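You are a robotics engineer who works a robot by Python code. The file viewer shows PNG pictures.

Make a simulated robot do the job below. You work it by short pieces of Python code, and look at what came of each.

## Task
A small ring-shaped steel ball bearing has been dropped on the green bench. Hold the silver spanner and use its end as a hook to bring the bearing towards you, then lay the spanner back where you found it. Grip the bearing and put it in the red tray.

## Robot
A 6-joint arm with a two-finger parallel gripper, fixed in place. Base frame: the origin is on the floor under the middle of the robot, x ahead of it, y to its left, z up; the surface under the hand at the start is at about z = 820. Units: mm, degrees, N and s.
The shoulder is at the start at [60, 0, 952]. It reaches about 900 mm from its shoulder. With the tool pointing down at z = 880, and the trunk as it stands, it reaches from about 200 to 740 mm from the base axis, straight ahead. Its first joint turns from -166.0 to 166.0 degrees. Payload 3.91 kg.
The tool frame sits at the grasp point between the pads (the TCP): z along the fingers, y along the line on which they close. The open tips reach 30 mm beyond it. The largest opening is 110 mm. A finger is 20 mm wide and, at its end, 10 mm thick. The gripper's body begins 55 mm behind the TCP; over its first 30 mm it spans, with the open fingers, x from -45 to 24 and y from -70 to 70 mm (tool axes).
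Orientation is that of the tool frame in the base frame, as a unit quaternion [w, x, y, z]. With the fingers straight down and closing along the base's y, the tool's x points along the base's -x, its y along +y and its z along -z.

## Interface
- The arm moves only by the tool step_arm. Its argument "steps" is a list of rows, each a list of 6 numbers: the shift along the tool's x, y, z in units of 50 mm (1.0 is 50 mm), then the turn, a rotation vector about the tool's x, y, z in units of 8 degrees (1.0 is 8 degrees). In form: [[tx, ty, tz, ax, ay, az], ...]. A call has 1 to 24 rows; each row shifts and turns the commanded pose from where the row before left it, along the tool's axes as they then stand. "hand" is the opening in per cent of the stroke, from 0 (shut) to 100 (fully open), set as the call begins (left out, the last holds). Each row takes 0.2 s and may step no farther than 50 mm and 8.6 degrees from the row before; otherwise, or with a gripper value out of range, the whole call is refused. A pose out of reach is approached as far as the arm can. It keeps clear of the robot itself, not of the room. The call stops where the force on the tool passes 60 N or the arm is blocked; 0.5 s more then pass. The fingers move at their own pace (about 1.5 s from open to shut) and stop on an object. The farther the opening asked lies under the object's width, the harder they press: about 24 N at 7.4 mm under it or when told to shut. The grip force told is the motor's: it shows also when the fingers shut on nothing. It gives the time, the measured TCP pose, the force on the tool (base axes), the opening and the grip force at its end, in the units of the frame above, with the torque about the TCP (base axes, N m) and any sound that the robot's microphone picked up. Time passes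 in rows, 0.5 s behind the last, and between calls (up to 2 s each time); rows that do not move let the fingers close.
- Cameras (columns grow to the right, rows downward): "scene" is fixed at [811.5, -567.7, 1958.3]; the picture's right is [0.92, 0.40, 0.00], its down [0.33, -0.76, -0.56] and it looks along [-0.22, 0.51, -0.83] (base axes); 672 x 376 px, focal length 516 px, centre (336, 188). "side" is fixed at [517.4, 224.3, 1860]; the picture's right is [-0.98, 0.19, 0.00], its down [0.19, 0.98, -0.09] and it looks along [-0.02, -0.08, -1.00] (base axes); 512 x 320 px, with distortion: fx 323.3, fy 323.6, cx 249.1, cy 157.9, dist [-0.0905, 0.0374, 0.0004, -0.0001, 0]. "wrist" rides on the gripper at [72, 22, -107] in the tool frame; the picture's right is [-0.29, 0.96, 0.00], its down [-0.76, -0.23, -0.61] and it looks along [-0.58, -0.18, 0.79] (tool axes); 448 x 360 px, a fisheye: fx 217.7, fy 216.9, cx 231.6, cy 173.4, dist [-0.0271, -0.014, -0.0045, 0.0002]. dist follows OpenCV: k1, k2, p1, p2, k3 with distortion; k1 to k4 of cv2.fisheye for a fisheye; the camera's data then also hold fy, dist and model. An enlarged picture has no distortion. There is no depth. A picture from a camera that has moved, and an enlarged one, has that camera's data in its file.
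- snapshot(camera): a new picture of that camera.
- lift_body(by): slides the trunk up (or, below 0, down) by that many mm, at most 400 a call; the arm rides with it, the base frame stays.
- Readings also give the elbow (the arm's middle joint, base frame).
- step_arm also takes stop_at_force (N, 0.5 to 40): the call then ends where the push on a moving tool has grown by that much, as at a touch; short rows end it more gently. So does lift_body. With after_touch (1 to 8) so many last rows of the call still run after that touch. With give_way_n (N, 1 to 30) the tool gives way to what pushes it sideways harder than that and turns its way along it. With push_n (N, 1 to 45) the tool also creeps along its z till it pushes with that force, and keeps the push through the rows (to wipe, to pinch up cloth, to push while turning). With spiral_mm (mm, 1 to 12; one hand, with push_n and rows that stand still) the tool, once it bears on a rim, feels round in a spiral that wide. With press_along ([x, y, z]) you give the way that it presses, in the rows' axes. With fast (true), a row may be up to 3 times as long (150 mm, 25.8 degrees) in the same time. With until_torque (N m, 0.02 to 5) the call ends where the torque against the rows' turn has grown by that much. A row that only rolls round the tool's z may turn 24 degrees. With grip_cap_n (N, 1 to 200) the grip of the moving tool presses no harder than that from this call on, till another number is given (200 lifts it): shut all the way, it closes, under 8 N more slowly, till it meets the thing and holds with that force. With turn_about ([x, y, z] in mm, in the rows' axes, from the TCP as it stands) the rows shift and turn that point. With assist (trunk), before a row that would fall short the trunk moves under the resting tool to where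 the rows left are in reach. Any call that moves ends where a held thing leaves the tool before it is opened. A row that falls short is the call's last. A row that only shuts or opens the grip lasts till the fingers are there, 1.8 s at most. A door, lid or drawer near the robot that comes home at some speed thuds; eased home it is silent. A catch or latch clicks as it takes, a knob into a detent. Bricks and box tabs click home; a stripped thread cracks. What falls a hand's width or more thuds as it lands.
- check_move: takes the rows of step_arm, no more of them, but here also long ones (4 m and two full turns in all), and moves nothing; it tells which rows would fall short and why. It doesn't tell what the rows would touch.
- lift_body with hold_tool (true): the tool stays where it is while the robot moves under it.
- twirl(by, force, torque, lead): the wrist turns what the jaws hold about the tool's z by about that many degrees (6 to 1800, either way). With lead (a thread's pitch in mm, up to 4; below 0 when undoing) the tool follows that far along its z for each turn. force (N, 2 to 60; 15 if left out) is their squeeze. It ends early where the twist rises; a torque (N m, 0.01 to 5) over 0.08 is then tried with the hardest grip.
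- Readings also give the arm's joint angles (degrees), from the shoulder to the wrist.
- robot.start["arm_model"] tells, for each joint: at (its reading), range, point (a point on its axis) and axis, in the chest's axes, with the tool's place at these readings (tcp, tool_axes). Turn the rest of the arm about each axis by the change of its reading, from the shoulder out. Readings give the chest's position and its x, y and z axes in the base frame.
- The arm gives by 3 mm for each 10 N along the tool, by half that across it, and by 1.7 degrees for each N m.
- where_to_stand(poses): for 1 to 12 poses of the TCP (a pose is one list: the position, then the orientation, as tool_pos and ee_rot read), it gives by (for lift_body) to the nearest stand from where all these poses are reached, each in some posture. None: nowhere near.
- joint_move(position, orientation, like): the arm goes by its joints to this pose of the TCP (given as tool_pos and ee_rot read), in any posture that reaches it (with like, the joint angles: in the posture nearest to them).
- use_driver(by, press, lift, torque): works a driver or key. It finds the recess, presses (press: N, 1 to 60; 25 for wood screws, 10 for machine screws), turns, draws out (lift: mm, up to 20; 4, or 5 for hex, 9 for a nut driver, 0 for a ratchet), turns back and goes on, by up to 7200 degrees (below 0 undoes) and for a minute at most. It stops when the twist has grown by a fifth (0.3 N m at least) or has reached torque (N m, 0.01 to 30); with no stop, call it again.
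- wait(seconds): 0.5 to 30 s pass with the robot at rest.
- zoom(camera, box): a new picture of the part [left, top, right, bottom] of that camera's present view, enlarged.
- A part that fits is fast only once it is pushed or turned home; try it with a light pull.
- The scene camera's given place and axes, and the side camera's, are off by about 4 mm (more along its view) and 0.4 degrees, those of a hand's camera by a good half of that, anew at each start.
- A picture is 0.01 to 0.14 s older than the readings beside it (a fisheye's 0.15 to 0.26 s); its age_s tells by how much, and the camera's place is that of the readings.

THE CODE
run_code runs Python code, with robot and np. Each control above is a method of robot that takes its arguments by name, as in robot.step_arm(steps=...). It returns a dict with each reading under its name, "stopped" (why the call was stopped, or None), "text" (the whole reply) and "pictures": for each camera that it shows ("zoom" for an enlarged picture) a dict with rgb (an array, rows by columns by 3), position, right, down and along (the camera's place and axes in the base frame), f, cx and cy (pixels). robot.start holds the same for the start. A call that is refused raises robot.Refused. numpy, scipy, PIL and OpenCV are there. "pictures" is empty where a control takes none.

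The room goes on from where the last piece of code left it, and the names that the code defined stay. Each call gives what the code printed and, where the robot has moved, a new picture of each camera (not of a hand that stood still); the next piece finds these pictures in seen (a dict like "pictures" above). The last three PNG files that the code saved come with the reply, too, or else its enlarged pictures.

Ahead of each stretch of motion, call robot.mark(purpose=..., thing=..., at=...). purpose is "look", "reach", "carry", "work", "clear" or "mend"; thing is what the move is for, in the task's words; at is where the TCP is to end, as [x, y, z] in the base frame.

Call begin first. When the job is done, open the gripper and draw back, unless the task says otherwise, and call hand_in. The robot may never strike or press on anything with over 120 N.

Request:
begin()

```text
The code runs in /workdir/runs/start0.
time_s: 0.0
tool_pos: [480.7, 182.8, 1078.1]
ee_rot: [0.0, 0.0, 1.0, -0.001]
ft_force: [0.8, -1.0, -0.3]
wrist_torque: [0.03, -0.03, -0.01]
gripper_width: 109.9
gripper_force: 0.1
joint angles: [-23.4, 24.0, 0.0, 63.3, 0.0, 92.7, 23.4]
elbow: [170.5, 46.8, 1295.3]
trunk travel left (down, up): [-392.0, 198.0]
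chest position: [1.0, -0.4, 952.8]
chest axes: [[1.0, 0.0, -0.0006], [0.0, 1.0, -0.0008], [0.0006, 0.0008, 1.0]]
at 0 s; pictures: scene, wrist, side
```

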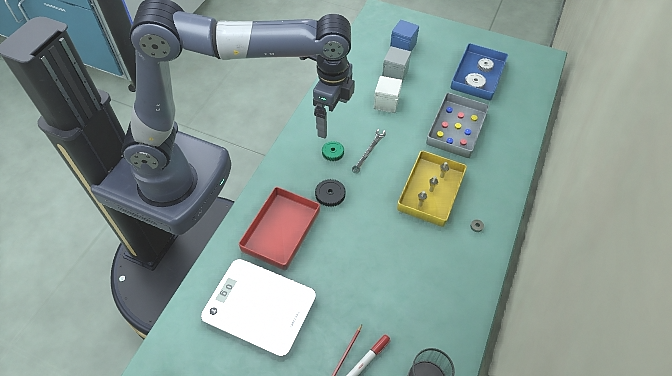

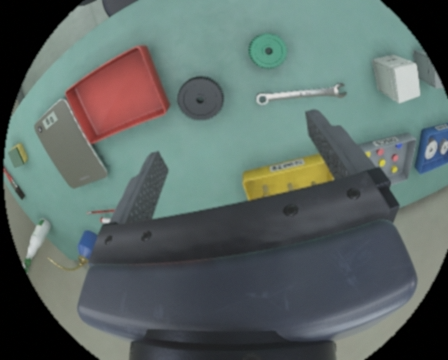

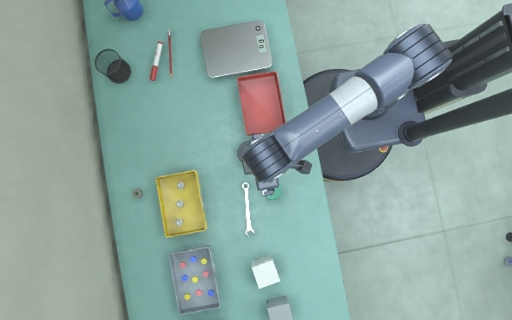

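```python
import json
print(robot.start.keys())
print(robot.start['arm_model'])
for k,p in robot.start['pictures'].items():
    print(k,{a:b for a,b in p.items() if a!='rgb'})
z1=robot.zoom(camera='scene',box=[390,140,530,250])
z2=robot.zoom(camera='side',box=[110,150,220,250])
z3=robot.zoom(camera='side',box=[215,170,295,250])
for z in (z1,z2,z3):
    print(z['text']); print({a:(b if a!='rgb' else b.shape) for a,b in z['pictures']['zoom'].items()})
```

```text
dict_keys(['stopped', 'text', 'time_s', 'tool_pos', 'ee_rot', 'ft_force', 'wrist_torque', 'gripper_width', 'gripper_force', 'joint angles', 'elbow', 'trunk travel left (down, up)', 'chest position', 'chest axes', 'pictures', 'arm_model'])
{'at': [-23.45, 23.99, 0.0, 63.29, 0.0, 92.72, 23.45], 'range': [[-164.0, 164.0], [-84.0, 118.0], [0.0, 0.0], [2.0, 152.0], [-164.0, 164.0], [-115.0, 115.0], [-172.0, 172.0]], 'point': [[59.5, -0.6, -165.4], [59.4, -0.8, 0.2], [100.1, 16.8, 100.0], [169.8, 46.9, 345.1], [269.7, 90.2, 320.3], [479.1, 181.0, 331.3], [479.1, 181.1, 261.3]], 'axis': [[0.0006, 0.0008, -1.0], [-0.3979, 0.9174, 0.0005], [0.0, 0.0, 0.0], [-0.3979, 0.9174, 0.0005], [0.9164, 0.3974, 0.0483], [-0.3979, 0.9174, 0.0004], [0.0007, 0.0008, -1.0]], 'slides': [False, False, False, False, False, False, False], 'tcp': [479.2, 181.2, 126.3], 'tool_axes': [[-1.0, 0.0001, -0.0007], [0.0001, 1.0, 0.0008], [0.0007, 0.0008, -1.0]]}
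scene {'position': array([ 811.5, -567.7, 1958.3]), 'right': array([0.9166, 0.3999, 0.    ]), 'down': array([ 0.3312, -0.7591, -0.5603]), 'along': array([-0.2241,  0.5136, -0.8283]), 'f': 516.5, 'cx': 336.0, 'cy': 188.0, 'age_s': 0.075}
wrist {'position': array([ 408.4,  205.2, 1185.6]), 'right': array([ 0.2912,  0.9567, -0.0027]), 'down': array([ 0.7593, -0.2295,  0.609 ]), 'along': array([ 0.5819, -0.1794, -0.7932]), 'f': 217.7, 'cx': 231.6, 'cy': 173.4, 'fy': 216.9, 'dist': array([-0.0271, -0.014 , -0.0045,  0.0002]), 'model': 'fisheye', 'age_s': 0.168}
side {'position': array([ 517.4,  224.3, 1860. ]), 'right': array([-0.9821,  0.1882,  0.    ]), 'down': array([ 0.1875,  0.9785, -0.0862]), 'along': array([-0.0162, -0.0847, -0.9963]), 'f': 323.3, 'cx': 249.1, 'cy': 157.9, 'fy': 323.6, 'dist': array([-0.0905,  0.0374,  0.0004, -0.0001,  0.    ]), 'model': 'radial', 'age_s': 0.112}
3.42 times; it has an f, cx and cy of its own
{'position': array([ 811.5, -567.7, 1958.3]), 'right': array([0.9166, 0.3999, 0.    ]), 'down': array([ 0.3312, -0.7591, -0.5603]), 'along': array([-0.2241,  0.5136, -0.8283]), 'f': 1765.6, 'cx': -87.9, 'cy': 164.1, 'age_s': 0.075, 'rgb': (376, 672, 3)}
3.13 times; it has an f, cx and cy of its own
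{'position': array([ 517.4,  224.3, 1860. ]), 'right': array([-0.9821,  0.1882,  0.    ]), 'down': array([ 0.1875,  0.9785, -0.0862]), 'along': array([-0.0162, -0.0847, -0.9963]), 'f': 1013.3, 'cx': 524.4, 'cy': 25.2, 'age_s': 0.112, 'rgb': (320, 512, 3)}
3.96 times; it has an f, cx and cy of its own
{'position': array([ 517.4,  224.3, 1860. ]), 'right': array([-0.9821,  0.1882,  0.    ]), 'down': array([ 0.1875,  0.9785, -0.0862]), 'along': array([-0.0162, -0.0847, -0.9963]), 'f': 1281.8, 'cx': 232.3, 'cy': -48.0, 'age_s': 0.112, 'rgb': (320, 512, 3)}
at 0 s; pictures: 002_zoom.png, 003_zoom.png, 004_zoom.png
```

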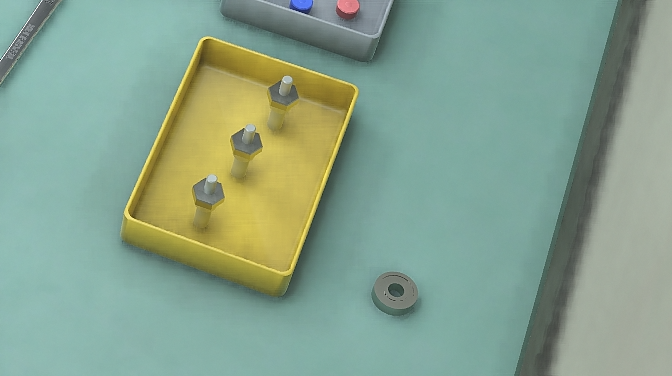

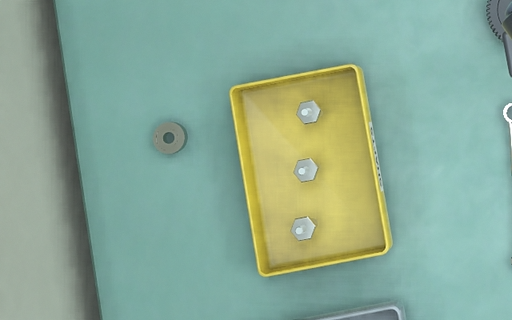

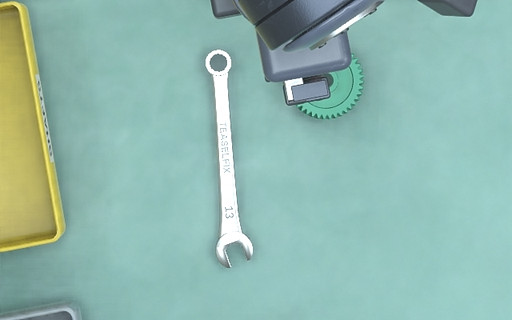

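```python
from PIL import Image
import cv2
from scipy.spatial.transform import Rotation as R
def ray(p,u,v):
    f=p['f']; fy=p.get('fy',f)
    if 'dist' in p and p['dist'] is not None:
        K=np.array([[f,0,p['cx']],[0,fy,p['cy']],[0,0,1.]])
        pts=np.array([[[u,v]]],float)
        if p['model']=='fisheye': x,y=cv2.fisheye.undistortPoints(pts,K,np.array(p['dist']))[0,0]
        else: x,y=cv2.undistortPoints(pts,K,np.array(p['dist']))[0,0]
    else:
        x=(u-p['cx'])/f; y=(v-p['cy'])/fy
    d=np.array(p['along'])+x*np.array(p['right'])+y*np.array(p['down'])
    return np.array(p['position'],float),d/np.linalg.norm(d)
def onz(p,u,v,z):
    o,d=ray(p,u,v); return o+d*(z-o[2])/d[2]
def tri(*obs):
    A=np.zeros((3,3));b=np.zeros(3);rs=[]
    for p,u,v in obs:
        o,d=ray(p,u,v);M=np.eye(3)-np.outer(d,d);A+=M;b+=M@o;rs.append((o,M))
    x=np.linalg.solve(A,b)
    return x.round(1),[round(float(np.linalg.norm(M@(x-o))),1) for o,M in rs]
def proj(p,X):
    d=np.array(X,float)-p['position']; c=np.array([d@p['right'],d@p['down'],d@p['along']])
    f=p['f']; fy=p.get('fy',f)
    K=np.array([[f,0,p['cx']],[0,fy,p['cy']],[0,0,1.]])
    if 'dist' in p and p['dist'] is not None:
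        if p['model']=='fisheye': return cv2.fisheye.projectPoints(c.reshape(1,1,3),np.zeros(3),np.zeros(3),K,np.array(p['dist']))[0][0,0]
        return cv2.projectPoints(c.reshape(1,1,3),np.zeros(3),np.zeros(3),K,np.array(p['dist']))[0][0,0]
    return np.array([f*c[0]/c[2]+p['cx'],fy*c[1]/c[2]+p['cy']])
def Z(cam,box,name=None,s=2):
    p=robot.zoom(camera=cam,box=[int(round(b)) for b in box])['pictures']['zoom']
    if name:
        im=Image.fromarray(p['rgb']); im.resize((im.width*s,im.height*s),Image.BICUBIC).save(name)
    return p
sp_sc=Z('scene',[330,120,410,182],'a.png')
sp_si=Z('side',[215,177,285,242],'b.png')
sp_w=Z('wrist',[245,55,355,135],'c.png')
print({a:b for a,b in sp_w.items() if a!='rgb'})
```

```text
{'position': array([ 408.4,  205.2, 1185.6]), 'right': array([ 0.2912,  0.9567, -0.0027]), 'down': array([ 0.7593, -0.2295,  0.609 ]), 'along': array([ 0.5819, -0.1794, -0.7932]), 'f': 649.9, 'cx': -40.8, 'cy': 517.5, 'age_s': 0.168}
at 0 s; pictures: a.png, b.png, c.png
```

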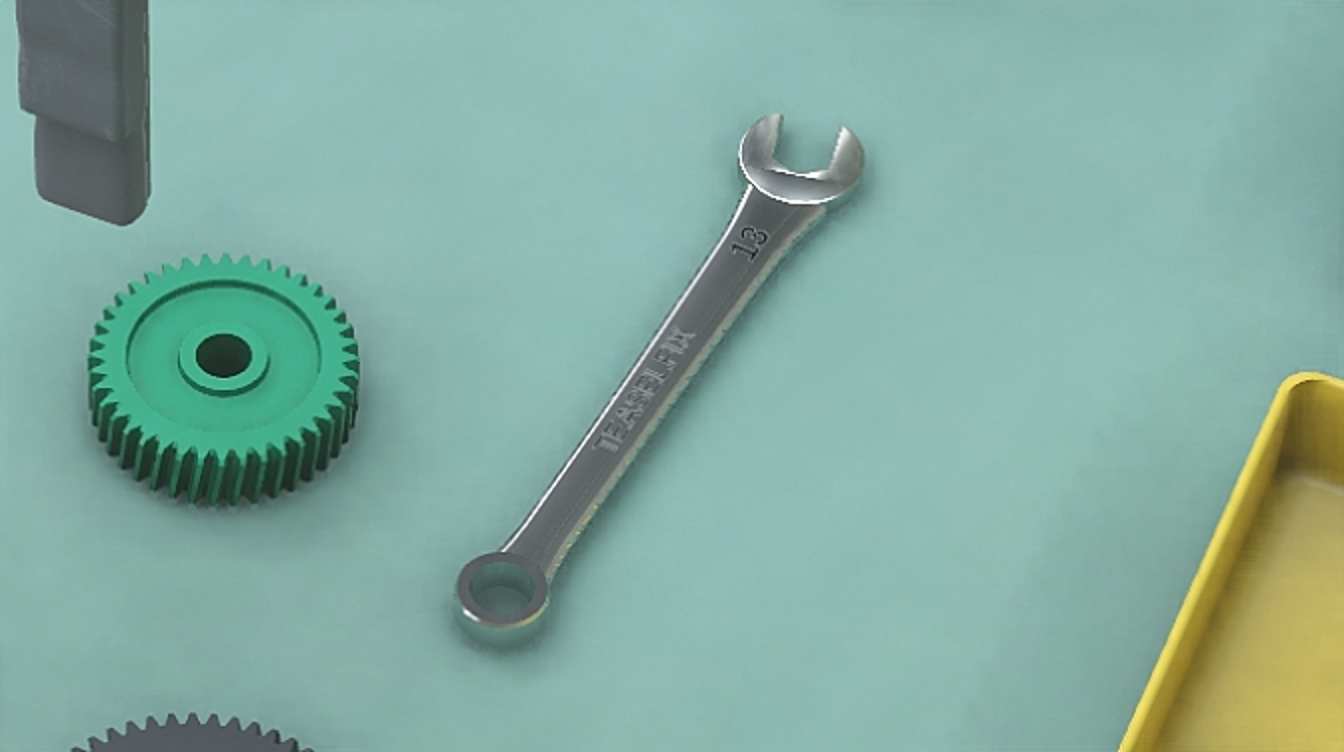

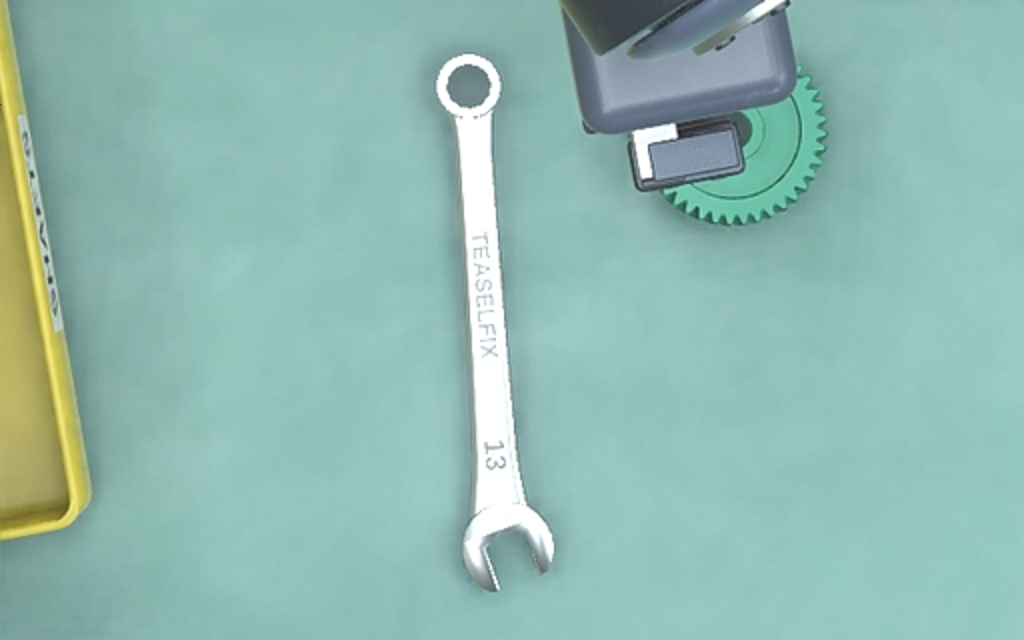

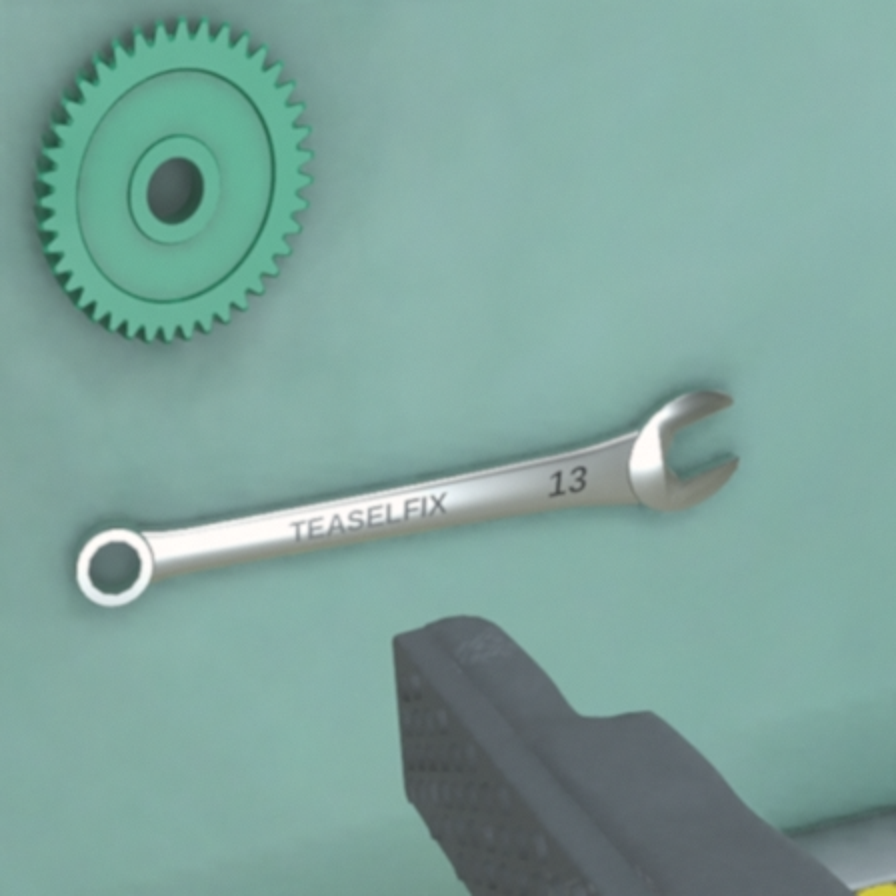

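```python
def h(u,v): return ((u+.5)/2-.5,(v+.5)/2-.5)
print('ring',tri((sp_sc,*h(502,588)),(sp_si,*h(468,86)),(sp_w,*h(114,567))))
print('ring2',tri((sp_sc,*h(502,588)),(sp_si,*h(468,86))),tri((sp_sc,*h(502,588)),(sp_w,*h(114,567))))
print('tip near',tri((sp_sc,*h(781,114)),(sp_si,*h(543,573)),(sp_w,*h(733,401))))
print('tip far',tri((sp_sc,*h(843,126)),(sp_si,*h(498,590)),(sp_w,*h(739,459))))
print('13',tri((sp_sc,*h(750,243)),(sp_si,*h(494,455)),(sp_w,*h(568,482))))
print('gear',tri((sp_sc,*h(223,355)),(sp_w,*h(175,190))))
for z in (824,828):
  print(z)
  for p,pts in ((sp_sc,[(502,588),(781,114),(843,126),(750,243)]),(sp_si,[(468,86),(543,573),(498,590),(494,455),(436,86),(501,86),(468,300),(503,297),(463,550),(554,545)]),(sp_w,[(114,567),(733,401),(739,459),(568,482)])):
    print([onz(p,*h(*q),z)[:2].round(1).tolist() for q in pts])
b_sc=Z('scene',[440,200,515,250],'a.png')
b_si=Z('side',[110,170,170,220],'b.png')
o=Z('side',[90,40,330,260],'c.png')
```

```text
ring (array([530.2, 220.5, 823. ]), [3.7, 2.0, 4.2])
ring2 (array([527.8, 221.4, 817. ]), [1.0, 1.0]) (array([531. , 219.5, 823.9]), [3.8, 3.8])
tip near (array([536.1, 379.6, 820.3]), [4.2, 2.0, 4.5])
tip far (array([551.2, 381.9, 820.8]), [4.5, 2.0, 4.6])
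13 (array([544.3, 339.4, 820.5]), [4.3, 1.8, 4.5])
gear (array([449. , 250.4, 829.9]), [3.6, 3.6])
824
[[528.6, 216.2], [536.3, 371.3], [551.1, 373.7], [543.8, 331.6]]
[[528.7, 221.8], [534.2, 380.0], [549.5, 382.5], [542.7, 340.1], [538.9, 219.8], [518.1, 223.8], [541.6, 289.8], [530.3, 291.0], [558.2, 367.9], [529.1, 371.9]]
[[534.0, 221.9], [538.7, 381.3], [554.0, 383.8], [547.0, 341.1]]
828
[[529.6, 213.5], [537.3, 368.0], [552.0, 370.4], [544.7, 328.5]]
[[528.6, 221.8], [534.2, 379.4], [549.4, 381.9], [542.6, 339.7], [538.9, 219.8], [518.1, 223.8], [541.6, 289.5], [530.3, 290.7], [558.0, 367.4], [529.0, 371.3]]
[[532.6, 221.8], [537.3, 379.3], [552.4, 381.8], [545.5, 339.6]]
at 0 s; pictures: a.png, b.png, c.png
```

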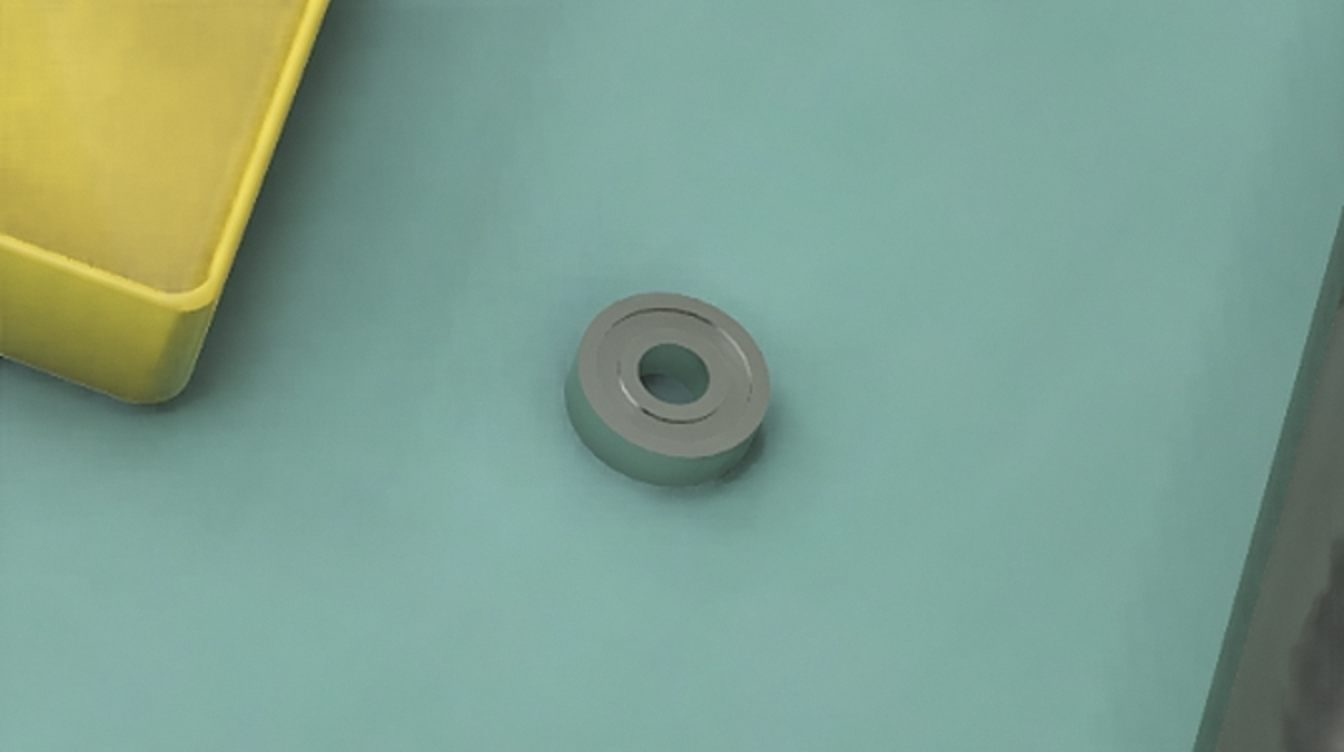

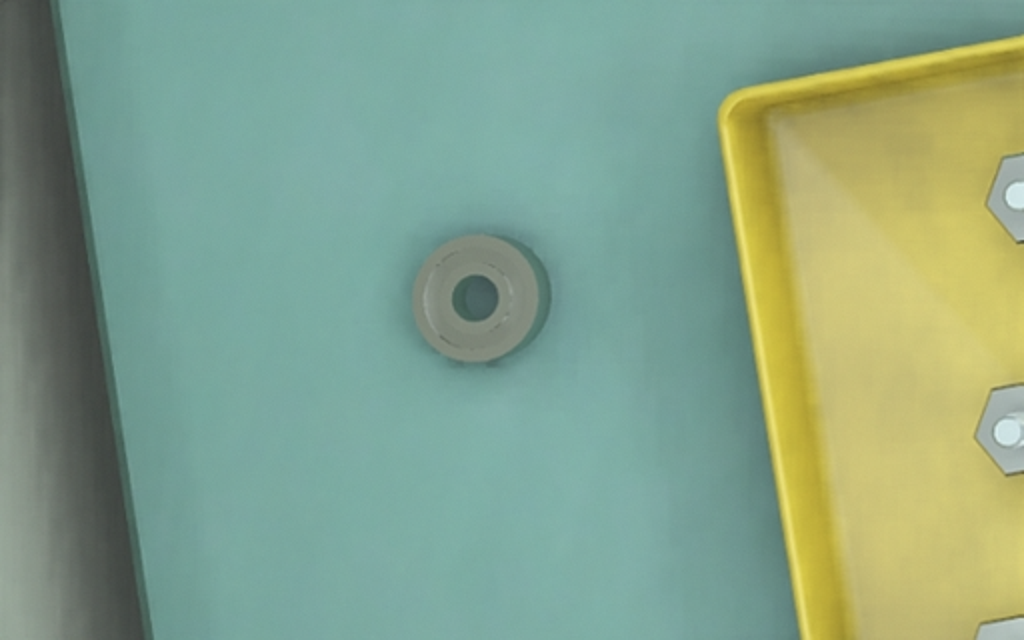

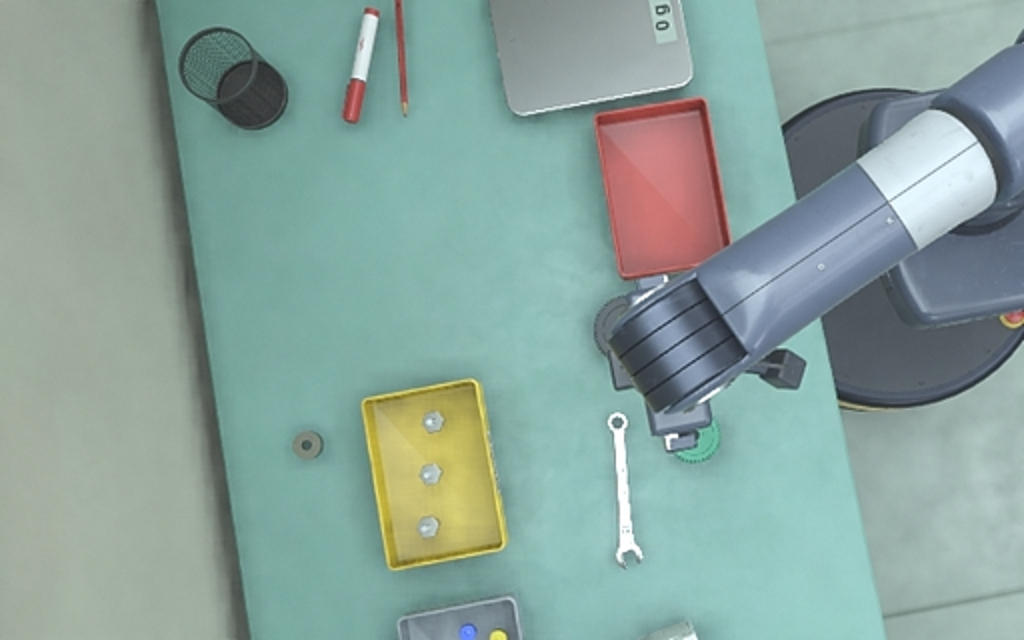

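```python
print('bearing',tri((b_sc,*h(674,374)),(b_si,*h(475,298))))
for z in (825,830):
    print(onz(b_si,*h(475,298),z), np.linalg.norm(onz(b_si,*h(475,235),z)-onz(b_si,*h(475,362),z)), np.linalg.norm(onz(b_si,*h(475,274),z)-onz(b_si,*h(475,322),z)))
ps=z1['pictures']['zoom']; pi=z2['pictures']['zoom']
print('yellow rim corners')
for a,b in (((288,275),(232,88)),((126,213),(359,66)),((205,38),(388,252)),((357,87),(261,275))):
    print(tri((ps,*a),(pi,*b)))
print('shaft tops')
for a,b in (((212,179),(304,113)),((250,129),(301,171)),((287,80),(299,230))):
    print(tri((ps,*a),(pi,*b)))
S0=robot.start['pictures']['scene']
print('red')
for a,b in (((287,266),(597,115)),((240,243),(706,99)),((320,204),(621,278))):
    print(tri((S0,*a),(o,*h(*b))))
for n,q in dict(scale=(515,112),pencil=(405,116),marker=(351,122),cup=(252,95),edge1=(190,230),edge2=(245,600),edge3=(780,140),edge4=(870,560),blackgear=(595,328)).items():
    print(n,onz(o,*h(*q),820).round())
W0=robot.start['pictures']['wrist']
print('black gear',tri((S0,330,190),(W0,201,98)))
print('white box',onz(robot.start['pictures']['side'],265,272,870), onz(W0,376,60,820),onz(W0,392,100,820))
```

```text
bearing (array([878.9, 180.3, 817.7]), [0.8, 0.8])
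[877.16277074 180.92999004 825.        ] 32.04114652296875 12.110276780795644
[875.42478634 181.13950699 830.        ] 31.88635837551481 12.051773028231407
yellow rim corners
(array([800.9, 144.7, 841.9]), [0.1, 0.1])
(array([673. , 147.3, 842.2]), [1.2, 1.2])
(array([675.9, 333.8, 838. ]), [0.5, 0.5])
(array([801.8, 331.5, 842.7]), [0.9, 0.9])
shaft tops
(array([726.9, 183.6, 870.8]), [1.1, 1.1])
(array([739.1, 238.2, 871.1]), [1.2, 1.2])
(array([750.9, 293.4, 871.2]), [0.8, 0.8])
red
(array([ 488.9, -126.3,  840.1]), [3.0, 3.0])
(array([ 361.6, -119.5,  847.7]), [0.6, 0.6])
(array([493.2,  62.9, 842.7]), [1.3, 1.3])
scale [ 579. -156.  820.]
pencil [ 706. -175.  820.]
marker [ 769. -180.  820.]
cup [ 877. -234.  820.]
edge1 [972. -89. 820.]
edge2 [974. 337. 820.]
edge3 [282. -65. 820.]
edge4 [280. 425. 820.]
blackgear [534. 111. 820.]
black gear (array([496.9, 121. , 830.8]), [2.9, 2.9])
white box [519.11950854 487.84069569 870.        ] [495.16866662 464.52261406 820.        ] [586.6108841  505.31156091 820.        ]
at 0 s; pictures: none, as the robot has not moved
```

```python
from scipy.optimize import least_squares
from scipy.spatial.transform import Slerp
AM=robot.start['arm_model']; J=[0,1,3,4,5,6]
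chest=np.array(robot.start['chest position']); CA=np.array(robot.start['chest axes']).T
q0=np.array(AM['at'])[J]; lim=np.array(AM['range'])[J]
def fk(q,dz=0):
    p=np.array(AM['tcp'],float); M=np.array(AM['tool_axes']).T
    for i in reversed(range(6)):
        j=J[i]; a=np.array(AM['axis'][j]); a=a/np.linalg.norm(a); c=np.array(AM['point'][j])
        r=R.from_rotvec(a*np.radians(q[i]-q0[i])).as_matrix()
        p=c+r@(p-c); M=r@M
    return chest+CA@p+[0,0,dz], CA@M
def ik(p,M,q,dz=0):
    def f(x):
        a,B=fk(x,dz); return np.r_[a-p,200*R.from_matrix(B@M.T).as_rotvec()]
    s=least_squares(f,q); return s.x,np.linalg.norm(s.fun)
def Rq(q): return R.from_quat([q[1],q[2],q[3],q[0]]).as_matrix()
def qR(M):
    x=R.from_matrix(M).as_quat(); return [x[3],x[0],x[1],x[2]]
def ori(az,tilt,cam_top=False,roll=0):
    a=np.radians(az);t=np.radians(tilt);u=np.array([np.cos(a),np.sin(a),0]);k=np.array([0,0,1.])
    z=u*np.sin(t)-k*np.cos(t); x=-u*np.cos(t)-k*np.sin(t)
    if cam_top: x=-x
    return np.c_[x,np.cross(z,x),z]@R.from_euler('z',roll,degrees=True).as_matrix()
def track(poses,q,n=12,show=True):
    for (p1,M1),(p2,M2) in zip(poses[:-1],poses[1:]):
        sl=Slerp([0,1],R.from_matrix([M1,M2])); Q=[];E=0
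        for t in np.linspace(0,1,n+1)[1:]:
            q,e=ik(np.array(p1)*(1-t)+np.array(p2)*t,sl(t).as_matrix(),q);Q.append(q);E=max(E,e)
        Q=np.array(Q)
        if show: print('  ',np.round(p2),'rot',round(np.degrees(R.from_matrix(M2@M1.T).magnitude())),'q',q.round(),'min',Q.min(0).round()[2:],'max',Q.max(0).round()[2:],'err',round(E,1))
    return q
P0=np.array(robot.start['tool_pos']);M0=Rq(robot.start['ee_rot'])
d=np.array([.1175,.993,0]); ring=np.array([531,221.5,822.])
for al,be in ((0,88),(15,80),(30,70),(45,60)):
  for top in (True,False):
    if not top and al>30: continue
    G=ring+d*42; Mg=ori(83.3,al,top); Pg=G-Mg[:,2]*26
    tipT=Mg.T@(ring+d*160-Pg)
    print('alpha',al,'beta',be,'cam on working side',top)
    def use(tip,az): 
        M=ori(az,be,not top); return (np.array(tip)-M@tipT,M)
    track([(P0,M0),(Pg,Mg),(Pg+[0,0,120],Mg),use([895,198,880],42),use([895,198,822],42),use([820,115,822],42),use([660,10,822],28)],q0)
```

```text
alpha 0 beta 88 cam on working side True
   [536. 263. 848.] rot 97 q [-29.  48.  66.   0.  66. 126.] min [65. -0. 66. 32.] max [ 69.   0.  90. 126.] err 0.0
   [536. 263. 968.] rot 0 q [-29.  41.  57.   0.  82. 126.] min [ 57.   0.  67. 126.] max [ 66.   0.  82. 126.] err 0.0
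   [879. 183. 999.] rot 151 q [ -4.  73.  25. -82. -38.  79.] min [ 25. -82. -38.  59.] max [ 66.  -7.  77. 119.] err 0.0
   [879. 183. 941.] rot 0 q [ -4.  78.  26. -75. -39.  70.] min [ 25. -82. -39.  70.] max [ 26. -75. -38.  78.] err 0.0
   [804. 100. 941.] rot 0 q [  3.  64.  55. -66. -51.  53.] min [ 30. -74. -51.  53.] max [ 55. -66. -40.  67.] err 0.0
   [641.  -0. 941.] rot 14 q [ 13.  44.  99. -49. -61.  27.] min [ 60. -64. -61.  27.] max [ 99. -49. -52.  50.] err 0.0
alpha 0 beta 88 cam on working side False
   [536. 263. 848.] rot 83 q [-29.  48.  66.   0.  66. -54.] min [ 65.  -0.  66. -54.] max [69.  0. 90. 17.] err 0.0
   [536. 263. 968.] rot 0 q [-29.  41.  57.   0.  82. -54.] min [ 57.   0.  67. -54.] max [ 66.   0.  82. -54.] err 0.0
   [879. 183. 999.] rot 151 q [  -4.   73.   25.  -82.  -38. -101.] min [  25.  -82.  -38. -121.] max [ 66.  -7.  77. -61.] err 0.0
   [879. 183. 941.] rot 0 q [  -4.   78.   26.  -75.  -39. -110.] min [  25.  -82.  -39. -110.] max [  26.  -75.  -38. -102.] err 0.0
   [804. 100. 941.] rot 0 q [   3.   64.   55.  -66.  -51. -127.] min [  30.  -74.  -51. -127.] max [  55.  -66.  -40. -113.] err 0.0
   [641.  -0. 941.] rot 14 q [  13.   44.   99.  -49.  -61. -153.] min [  60.  -64.  -61. -153.] max [  99.  -49.  -52. -130.] err 0.0
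alpha 15 beta 80 cam on working side True
   [535. 257. 847.] rot 98 q [-24.  44.  75.  16.  54. 112.] min [64.  1. 54. 32.] max [ 75.  16.  90. 112.] err 0.0
   [535. 257. 967.] rot 0 q [-24.  36.  66.  14.  71. 117.] min [ 66.  14.  56. 112.] max [ 74.  16.  71. 117.] err 0.0
   [ 868.  174. 1002.] rot 152 q [ -3.  69.  28.  83.  38. -89.] min [ 28.  -9.  13. -89.] max [ 65.  86.  67. 109.] err 0.0
   [868. 174. 944.] rot 0 q [ -3.  73.  30.  91.  38. -99.] min [ 28.  84.  38. -99.] max [ 30.  91.  38. -90.] err 0.0
   [793.  91. 944.] rot 0 q [   4.   60.   57.  103.   47. -118.] min [  34.   93.   38. -118.] max [  57.  103.   47. -102.] err 0.0
   [628.  -7. 944.] rot 14 q [  14.   39.  100.  123.   53. -147.] min [  62.  105.   47. -147.] max [ 100.  123.   53. -122.] err 0.0
alpha 15 beta 80 cam on working side False
   [535. 257. 847.] rot 84 q [-24.  44.  75.  16.  54. -68.] min [ 66.   0.  54. -68.] max [76. 16. 88. 17.] err 0.0
   [535. 257. 967.] rot 0 q [-24.  36.  66.  14.  71. -63.] min [ 66.  14.  56. -68.] max [ 74.  16.  71. -63.] err 0.0
   [ 868.  174. 1002.] rot 152 q [  -3.   69.   28.   83.   38. -269.] min [  28.   -9.   13. -269.] max [ 65.  86.  67. -71.] err 0.0
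   [868. 174. 944.] rot 0 q [  -3.   73.   30.   91.   38. -279.] min [  28.   84.   38. -279.] max [  30.   91.   38. -270.] err 0.0
   [793.  91. 944.] rot 0 q [   4.   60.   57.  103.   47. -298.] min [  33.   93.   38. -298.] max [  57.  103.   47. -282.] err 0.0
   [628.  -7. 944.] rot 14 q [  14.   39.  100.  123.   53. -327.] min [  62.  105.   47. -327.] max [ 100.  123.   53. -302.] err 0.0
alpha 30 beta 70 cam on working side True
   [534. 250. 845.] rot 100 q [-18.  43.  82.  38.  48.  91.] min [64.  3. 48. 31.] max [82. 38. 91. 91.] err 0.0
   [534. 250. 965.] rot 0 q [-18.  33.  74.  31.  62. 102.] min [74. 31. 49. 92.] max [ 81.  37.  62. 102.] err 0.0
   [ 862.  168. 1005.] rot 154 q [ -3.  68.  25.  62.  41. -70.] min [ 25.  14.  29. -70.] max [71. 62. 61. 94.] err 0.0
   [862. 168. 947.] rot 0 q [ -3.  70.  29.  70.  39. -80.] min [ 25.  63.  39. -80.] max [ 29.  70.  41. -71.] err 0.0
   [787.  85. 947.] rot 0 q [   4.   57.   57.   85.   43. -103.] min [  32.   72.   39. -103.] max [ 57.  85.  43. -83.] err 0.0
   [620. -11. 947.] rot 14 q [  14.   34.   99.  110.   42. -134.] min [  61.   88.   41. -134.] max [  99.  110.   42. -106.] err 0.0
alpha 30 beta 70 cam on working side False
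   [534. 250. 845.] rot 88 q [-18.  43.  82.  38.  48. -89.] min [ 67.   1.  48. -89.] max [83. 38. 87. 17.] err 0.0
   [534. 250. 965.] rot 0 q [-18.  33.  74.  31.  62. -78.] min [ 74.  31.  49. -88.] max [ 81.  37.  62. -78.] err 0.0
   [ 862.  168. 1005.] rot 154 q [  -3.   68.   25.   62.   41. -250.] min [  25.   14.   29. -250.] max [ 71.  62.  61. -86.] err 0.0
   [862. 168. 947.] rot 0 q [  -3.   70.   29.   70.   39. -260.] min [  25.   63.   39. -260.] max [  29.   70.   41. -251.] err 0.0
   [787.  85. 947.] rot 0 q [   4.   57.   57.   85.   43. -283.] min [  32.   72.   39. -283.] max [  57.   85.   43. -263.] err 0.0
   [620. -11. 947.] rot 14 q [  14.   34.   99.  110.   42. -314.] min [  61.   88.   41. -314.] max [  99.  110.   42. -286.] err 0.0
alpha 45 beta 60 cam on working side True
   [534. 245. 840.] rot 104 q [-13.  45.  87.  61.  50.  67.] min [64.  4. 50. 30.] max [87. 61. 91. 67.] err 0.0
   [534. 245. 960.] rot 0 q [-13.  33.  81.  51.  59.  84.] min [81. 51. 51. 69.] max [86. 60. 59. 84.] err 0.0
   [ 856.  162. 1007.] rot 155 q [ -4.  68.  17.  44.  50. -53.] min [ 17.  30.  46. -53.] max [76. 45. 60. 77.] err 0.0
   [856. 162. 949.] rot 0 q [ -4.  70.  24.  50.  44. -62.] min [ 18.  45.  44. -62.] max [ 24.  50.  49. -54.] err 0.0
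   [781.  79. 949.] rot 0 q [  4.  55.  54.  66.  43. -85.] min [ 28.  52.  42. -85.] max [ 54.  66.  44. -64.] err 0.0
   [613. -15. 949.] rot 14 q [  14.   31.   97.   90.   35. -114.] min [  58.   68.   35. -114.] max [ 97.  90.  42. -88.] err 0.0
at 0 s; pictures: none, as the robot has not moved
```

```python
last=robot.start
def cur(): return np.array(last['tool_pos'],float),Rq(last['ee_rot'])
def rows_from(poses,start=None):
    p,M=start if start is not None else cur(); rows=[]
    for p2,M2 in poses:
        p2=np.array(p2,float)
        rows.append(np.r_[M.T@(p2-p)/50,np.degrees(R.from_matrix(M.T@M2).as_rotvec())/8].tolist()); p,M=p2,M2
    return rows
def sample(fn,vmax=40,wmax=8,ramp=2):
    ts=np.linspace(0,1,401); Ps=[fn(t) for t in ts]
    c=[0]
    for (a,A),(b,B) in zip(Ps[:-1],Ps[1:]):
        c.append(c[-1]+max(np.linalg.norm(b-a)/vmax,np.degrees(R.from_matrix(A.T@B).magnitude())/wmax,1e-9))
    c=np.array(c); n=1
    while True:
        w=np.array([min(1,(i+1)/(ramp+1),(n-i)/(ramp+1)) for i in range(n)])
        if w.sum()>=c[-1]: break
        n+=1
    s=np.cumsum(w)/w.sum()*c[-1]
    return [fn(min(1,float(np.interp(x,c,ts)))) for x in s]
def bez(pts,t):
    P=np.array(pts,float)
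    while len(P)>1: P=P[:-1]*(1-t)+P[1:]*t
    return P[0]
def path(p2,M2=None,via=(),start=None,t0=0,t1=1):
    p,M=start if start is not None else cur()
    if M2 is None: M2=M
    sl=Slerp([0,1],R.from_matrix([M,M2]))
    return lambda t:(bez([p,*via,p2],t),sl(np.clip((t-t0)/(t1-t0),0,1)).as_matrix())
def show(r):
    print({k:r.get(k) for k in ('stopped','time_s','tool_pos','ee_rot','ft_force','wrist_torque','gripper_width','gripper_force','joint angles','chest position')})
def run(poses,**kw):
    global last
    rows=rows_from(poses)
    for i in range(0,len(rows),24):
        last=robot.step_arm(steps=rows[i:i+24],**kw)
        print(last['text'])
        if last['stopped']: break
    return last
al,be=25,70
G=ring+d*42; Mg=ori(83.3,al,True); Pg=G-Mg[:,2]*26
tipT=Mg.T@(ring+d*160-Pg)
def use(tip,az,roll=0): 
    M=ori(az,be,False,roll); return (np.array(tip)-M@tipT,M)
poses=[(P0,M0),(Pg,Mg),(Pg+[0,0,120],Mg),use([897,200,860],45),use([897,200,822],45),use([820,115,822],45),use([660,10,822],28)]
track(poses,q0)
print(robot.check_move(steps=rows_from(poses[1:]))['text'])
f1=Z('scene',[290,95,360,145],'a.png')
f2=Z('wrist',[90,130,200,240],'b.png')
```

```text
[535. 252. 846.] rot 99 q [-20.  43.  80.  30.  49.  98.] min [64.  2. 49. 31.] max [80. 30. 91. 98.] err 0.0
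   [535. 252. 966.] rot 0 q [-20.  34.  72.  25.  65. 108.] min [72. 25. 51. 99.] max [ 79.  29.  65. 108.] err 0.0
   [873. 175. 986.] rot 154 q [ -3.  74.  16.  61.  46. -68.] min [ 16.  10.  28. -68.] max [69. 61. 62. 99.] err 0.0
   [873. 175. 948.] rot 0 q [ -3.  75.  19.  65.  43. -75.] min [ 16.  61.  43. -75.] max [ 19.  65.  45. -69.] err 0.0
   [796.  90. 948.] rot 0 q [   4.   59.   52.   82.   46. -100.] min [  23.   68.   43. -100.] max [ 52.  82.  46. -78.] err 0.0
   [629.  -6. 948.] rot 17 q [  13.   35.   98.  110.   41. -133.] min [  57.   84.   41. -133.] max [  98.  110.   45. -103.] err 0.0
every row is in reach
at 0 s; pictures: scene, wrist, side, a.png, b.png
```

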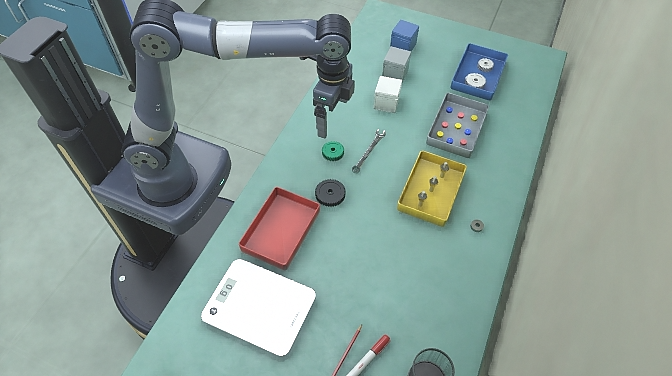

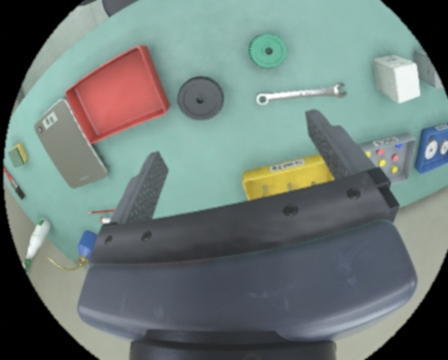

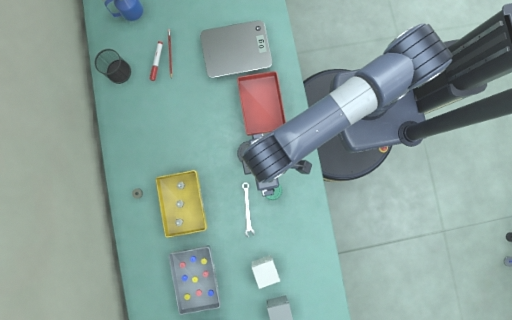

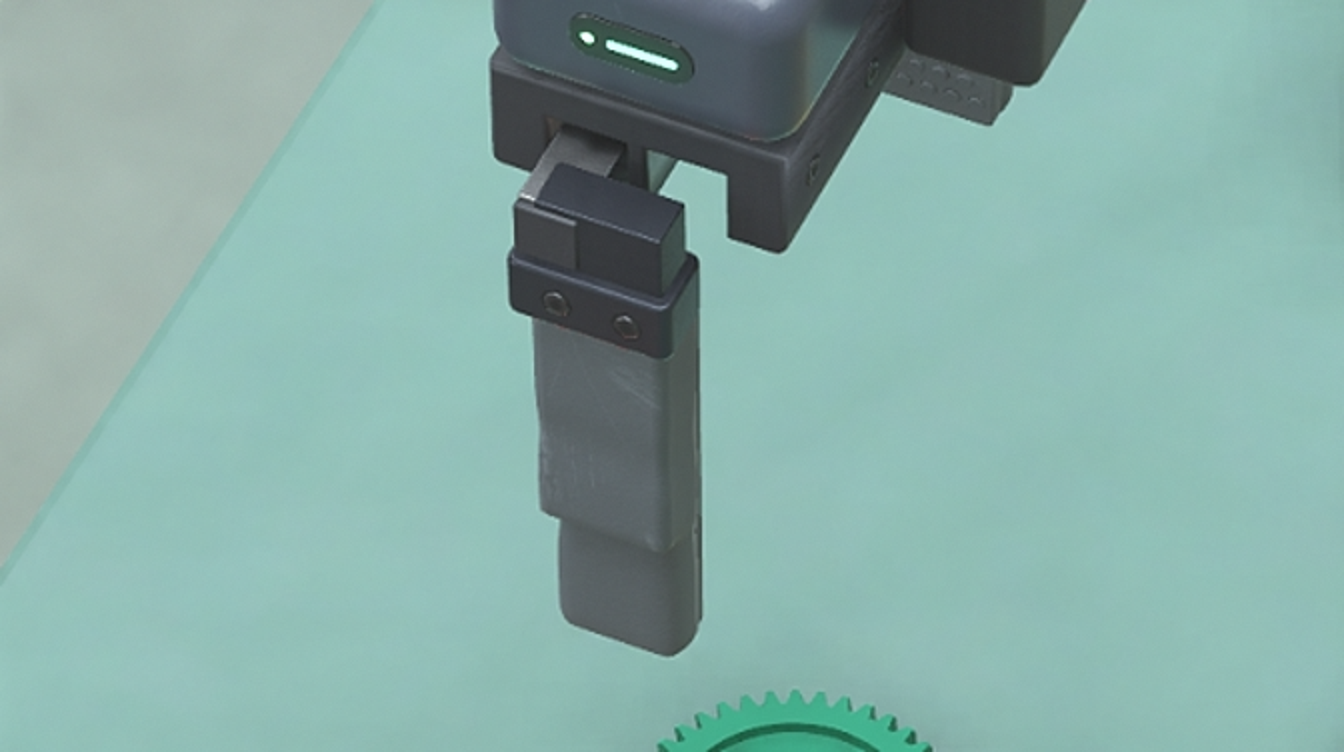

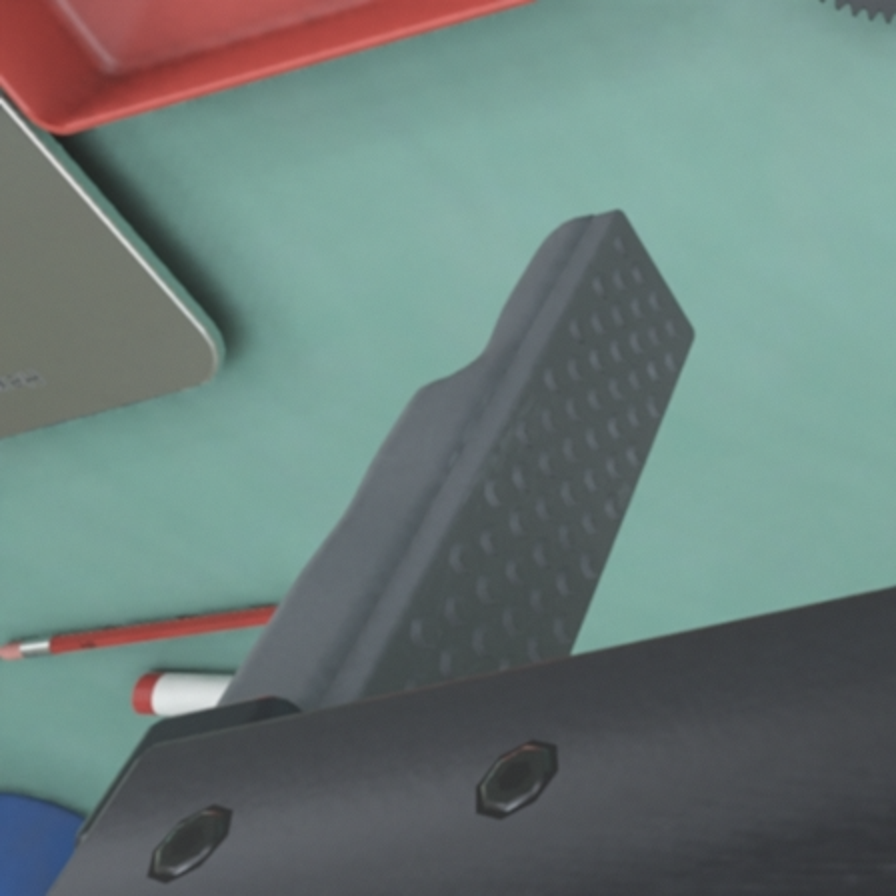

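```python
al,be=20,77
G=ring+d*44; Mg=ori(83.3,al,True); Pg=G-d*4.5; Pg[2]=818+31.6
robot.mark(purpose='reach',thing='silver spanner',at=Pg.round(1).tolist())
run(sample(path(Pg+[0,0,35],Mg,via=[Pg+[0,0,120]],t1=.9)),hand=32)
w1=Z('wrist',[130,0,330,200],'a.png')
s1=Z('side',[215,177,285,242],'b.png')
c1=Z('scene',[320,110,420,190],'c.png')
```

```text
time_s: 4.0
tool_pos: [535.9, 260.1, 885.3]
ee_rot: [-0.117, 0.735, 0.655, 0.13]
ft_force: [0.3, -0.2, -0.4]
wrist_torque: [-0.03, -0.04, -0.03]
gripper_width: 34.6
gripper_force: 0.0
joint angles: [-22.0, 40.3, 0.0, 75.1, 21.3, 56.5, 108.1]
elbow: [257.9, 80.3, 1248.0]
joints allow a turn about the tool's z of: [60.0, -280.0]
trunk travel left (down, up): [-392.0, 198.0]
chest position: [1.1, -0.4, 952.8]
chest axes: [[1.0, 0.0, -0.0008], [0.0, 1.0, -0.0009], [0.0008, 0.0009, 1.0]]
at 4 s; pictures: scene, wrist, side, a.png, b.png, c.png
```

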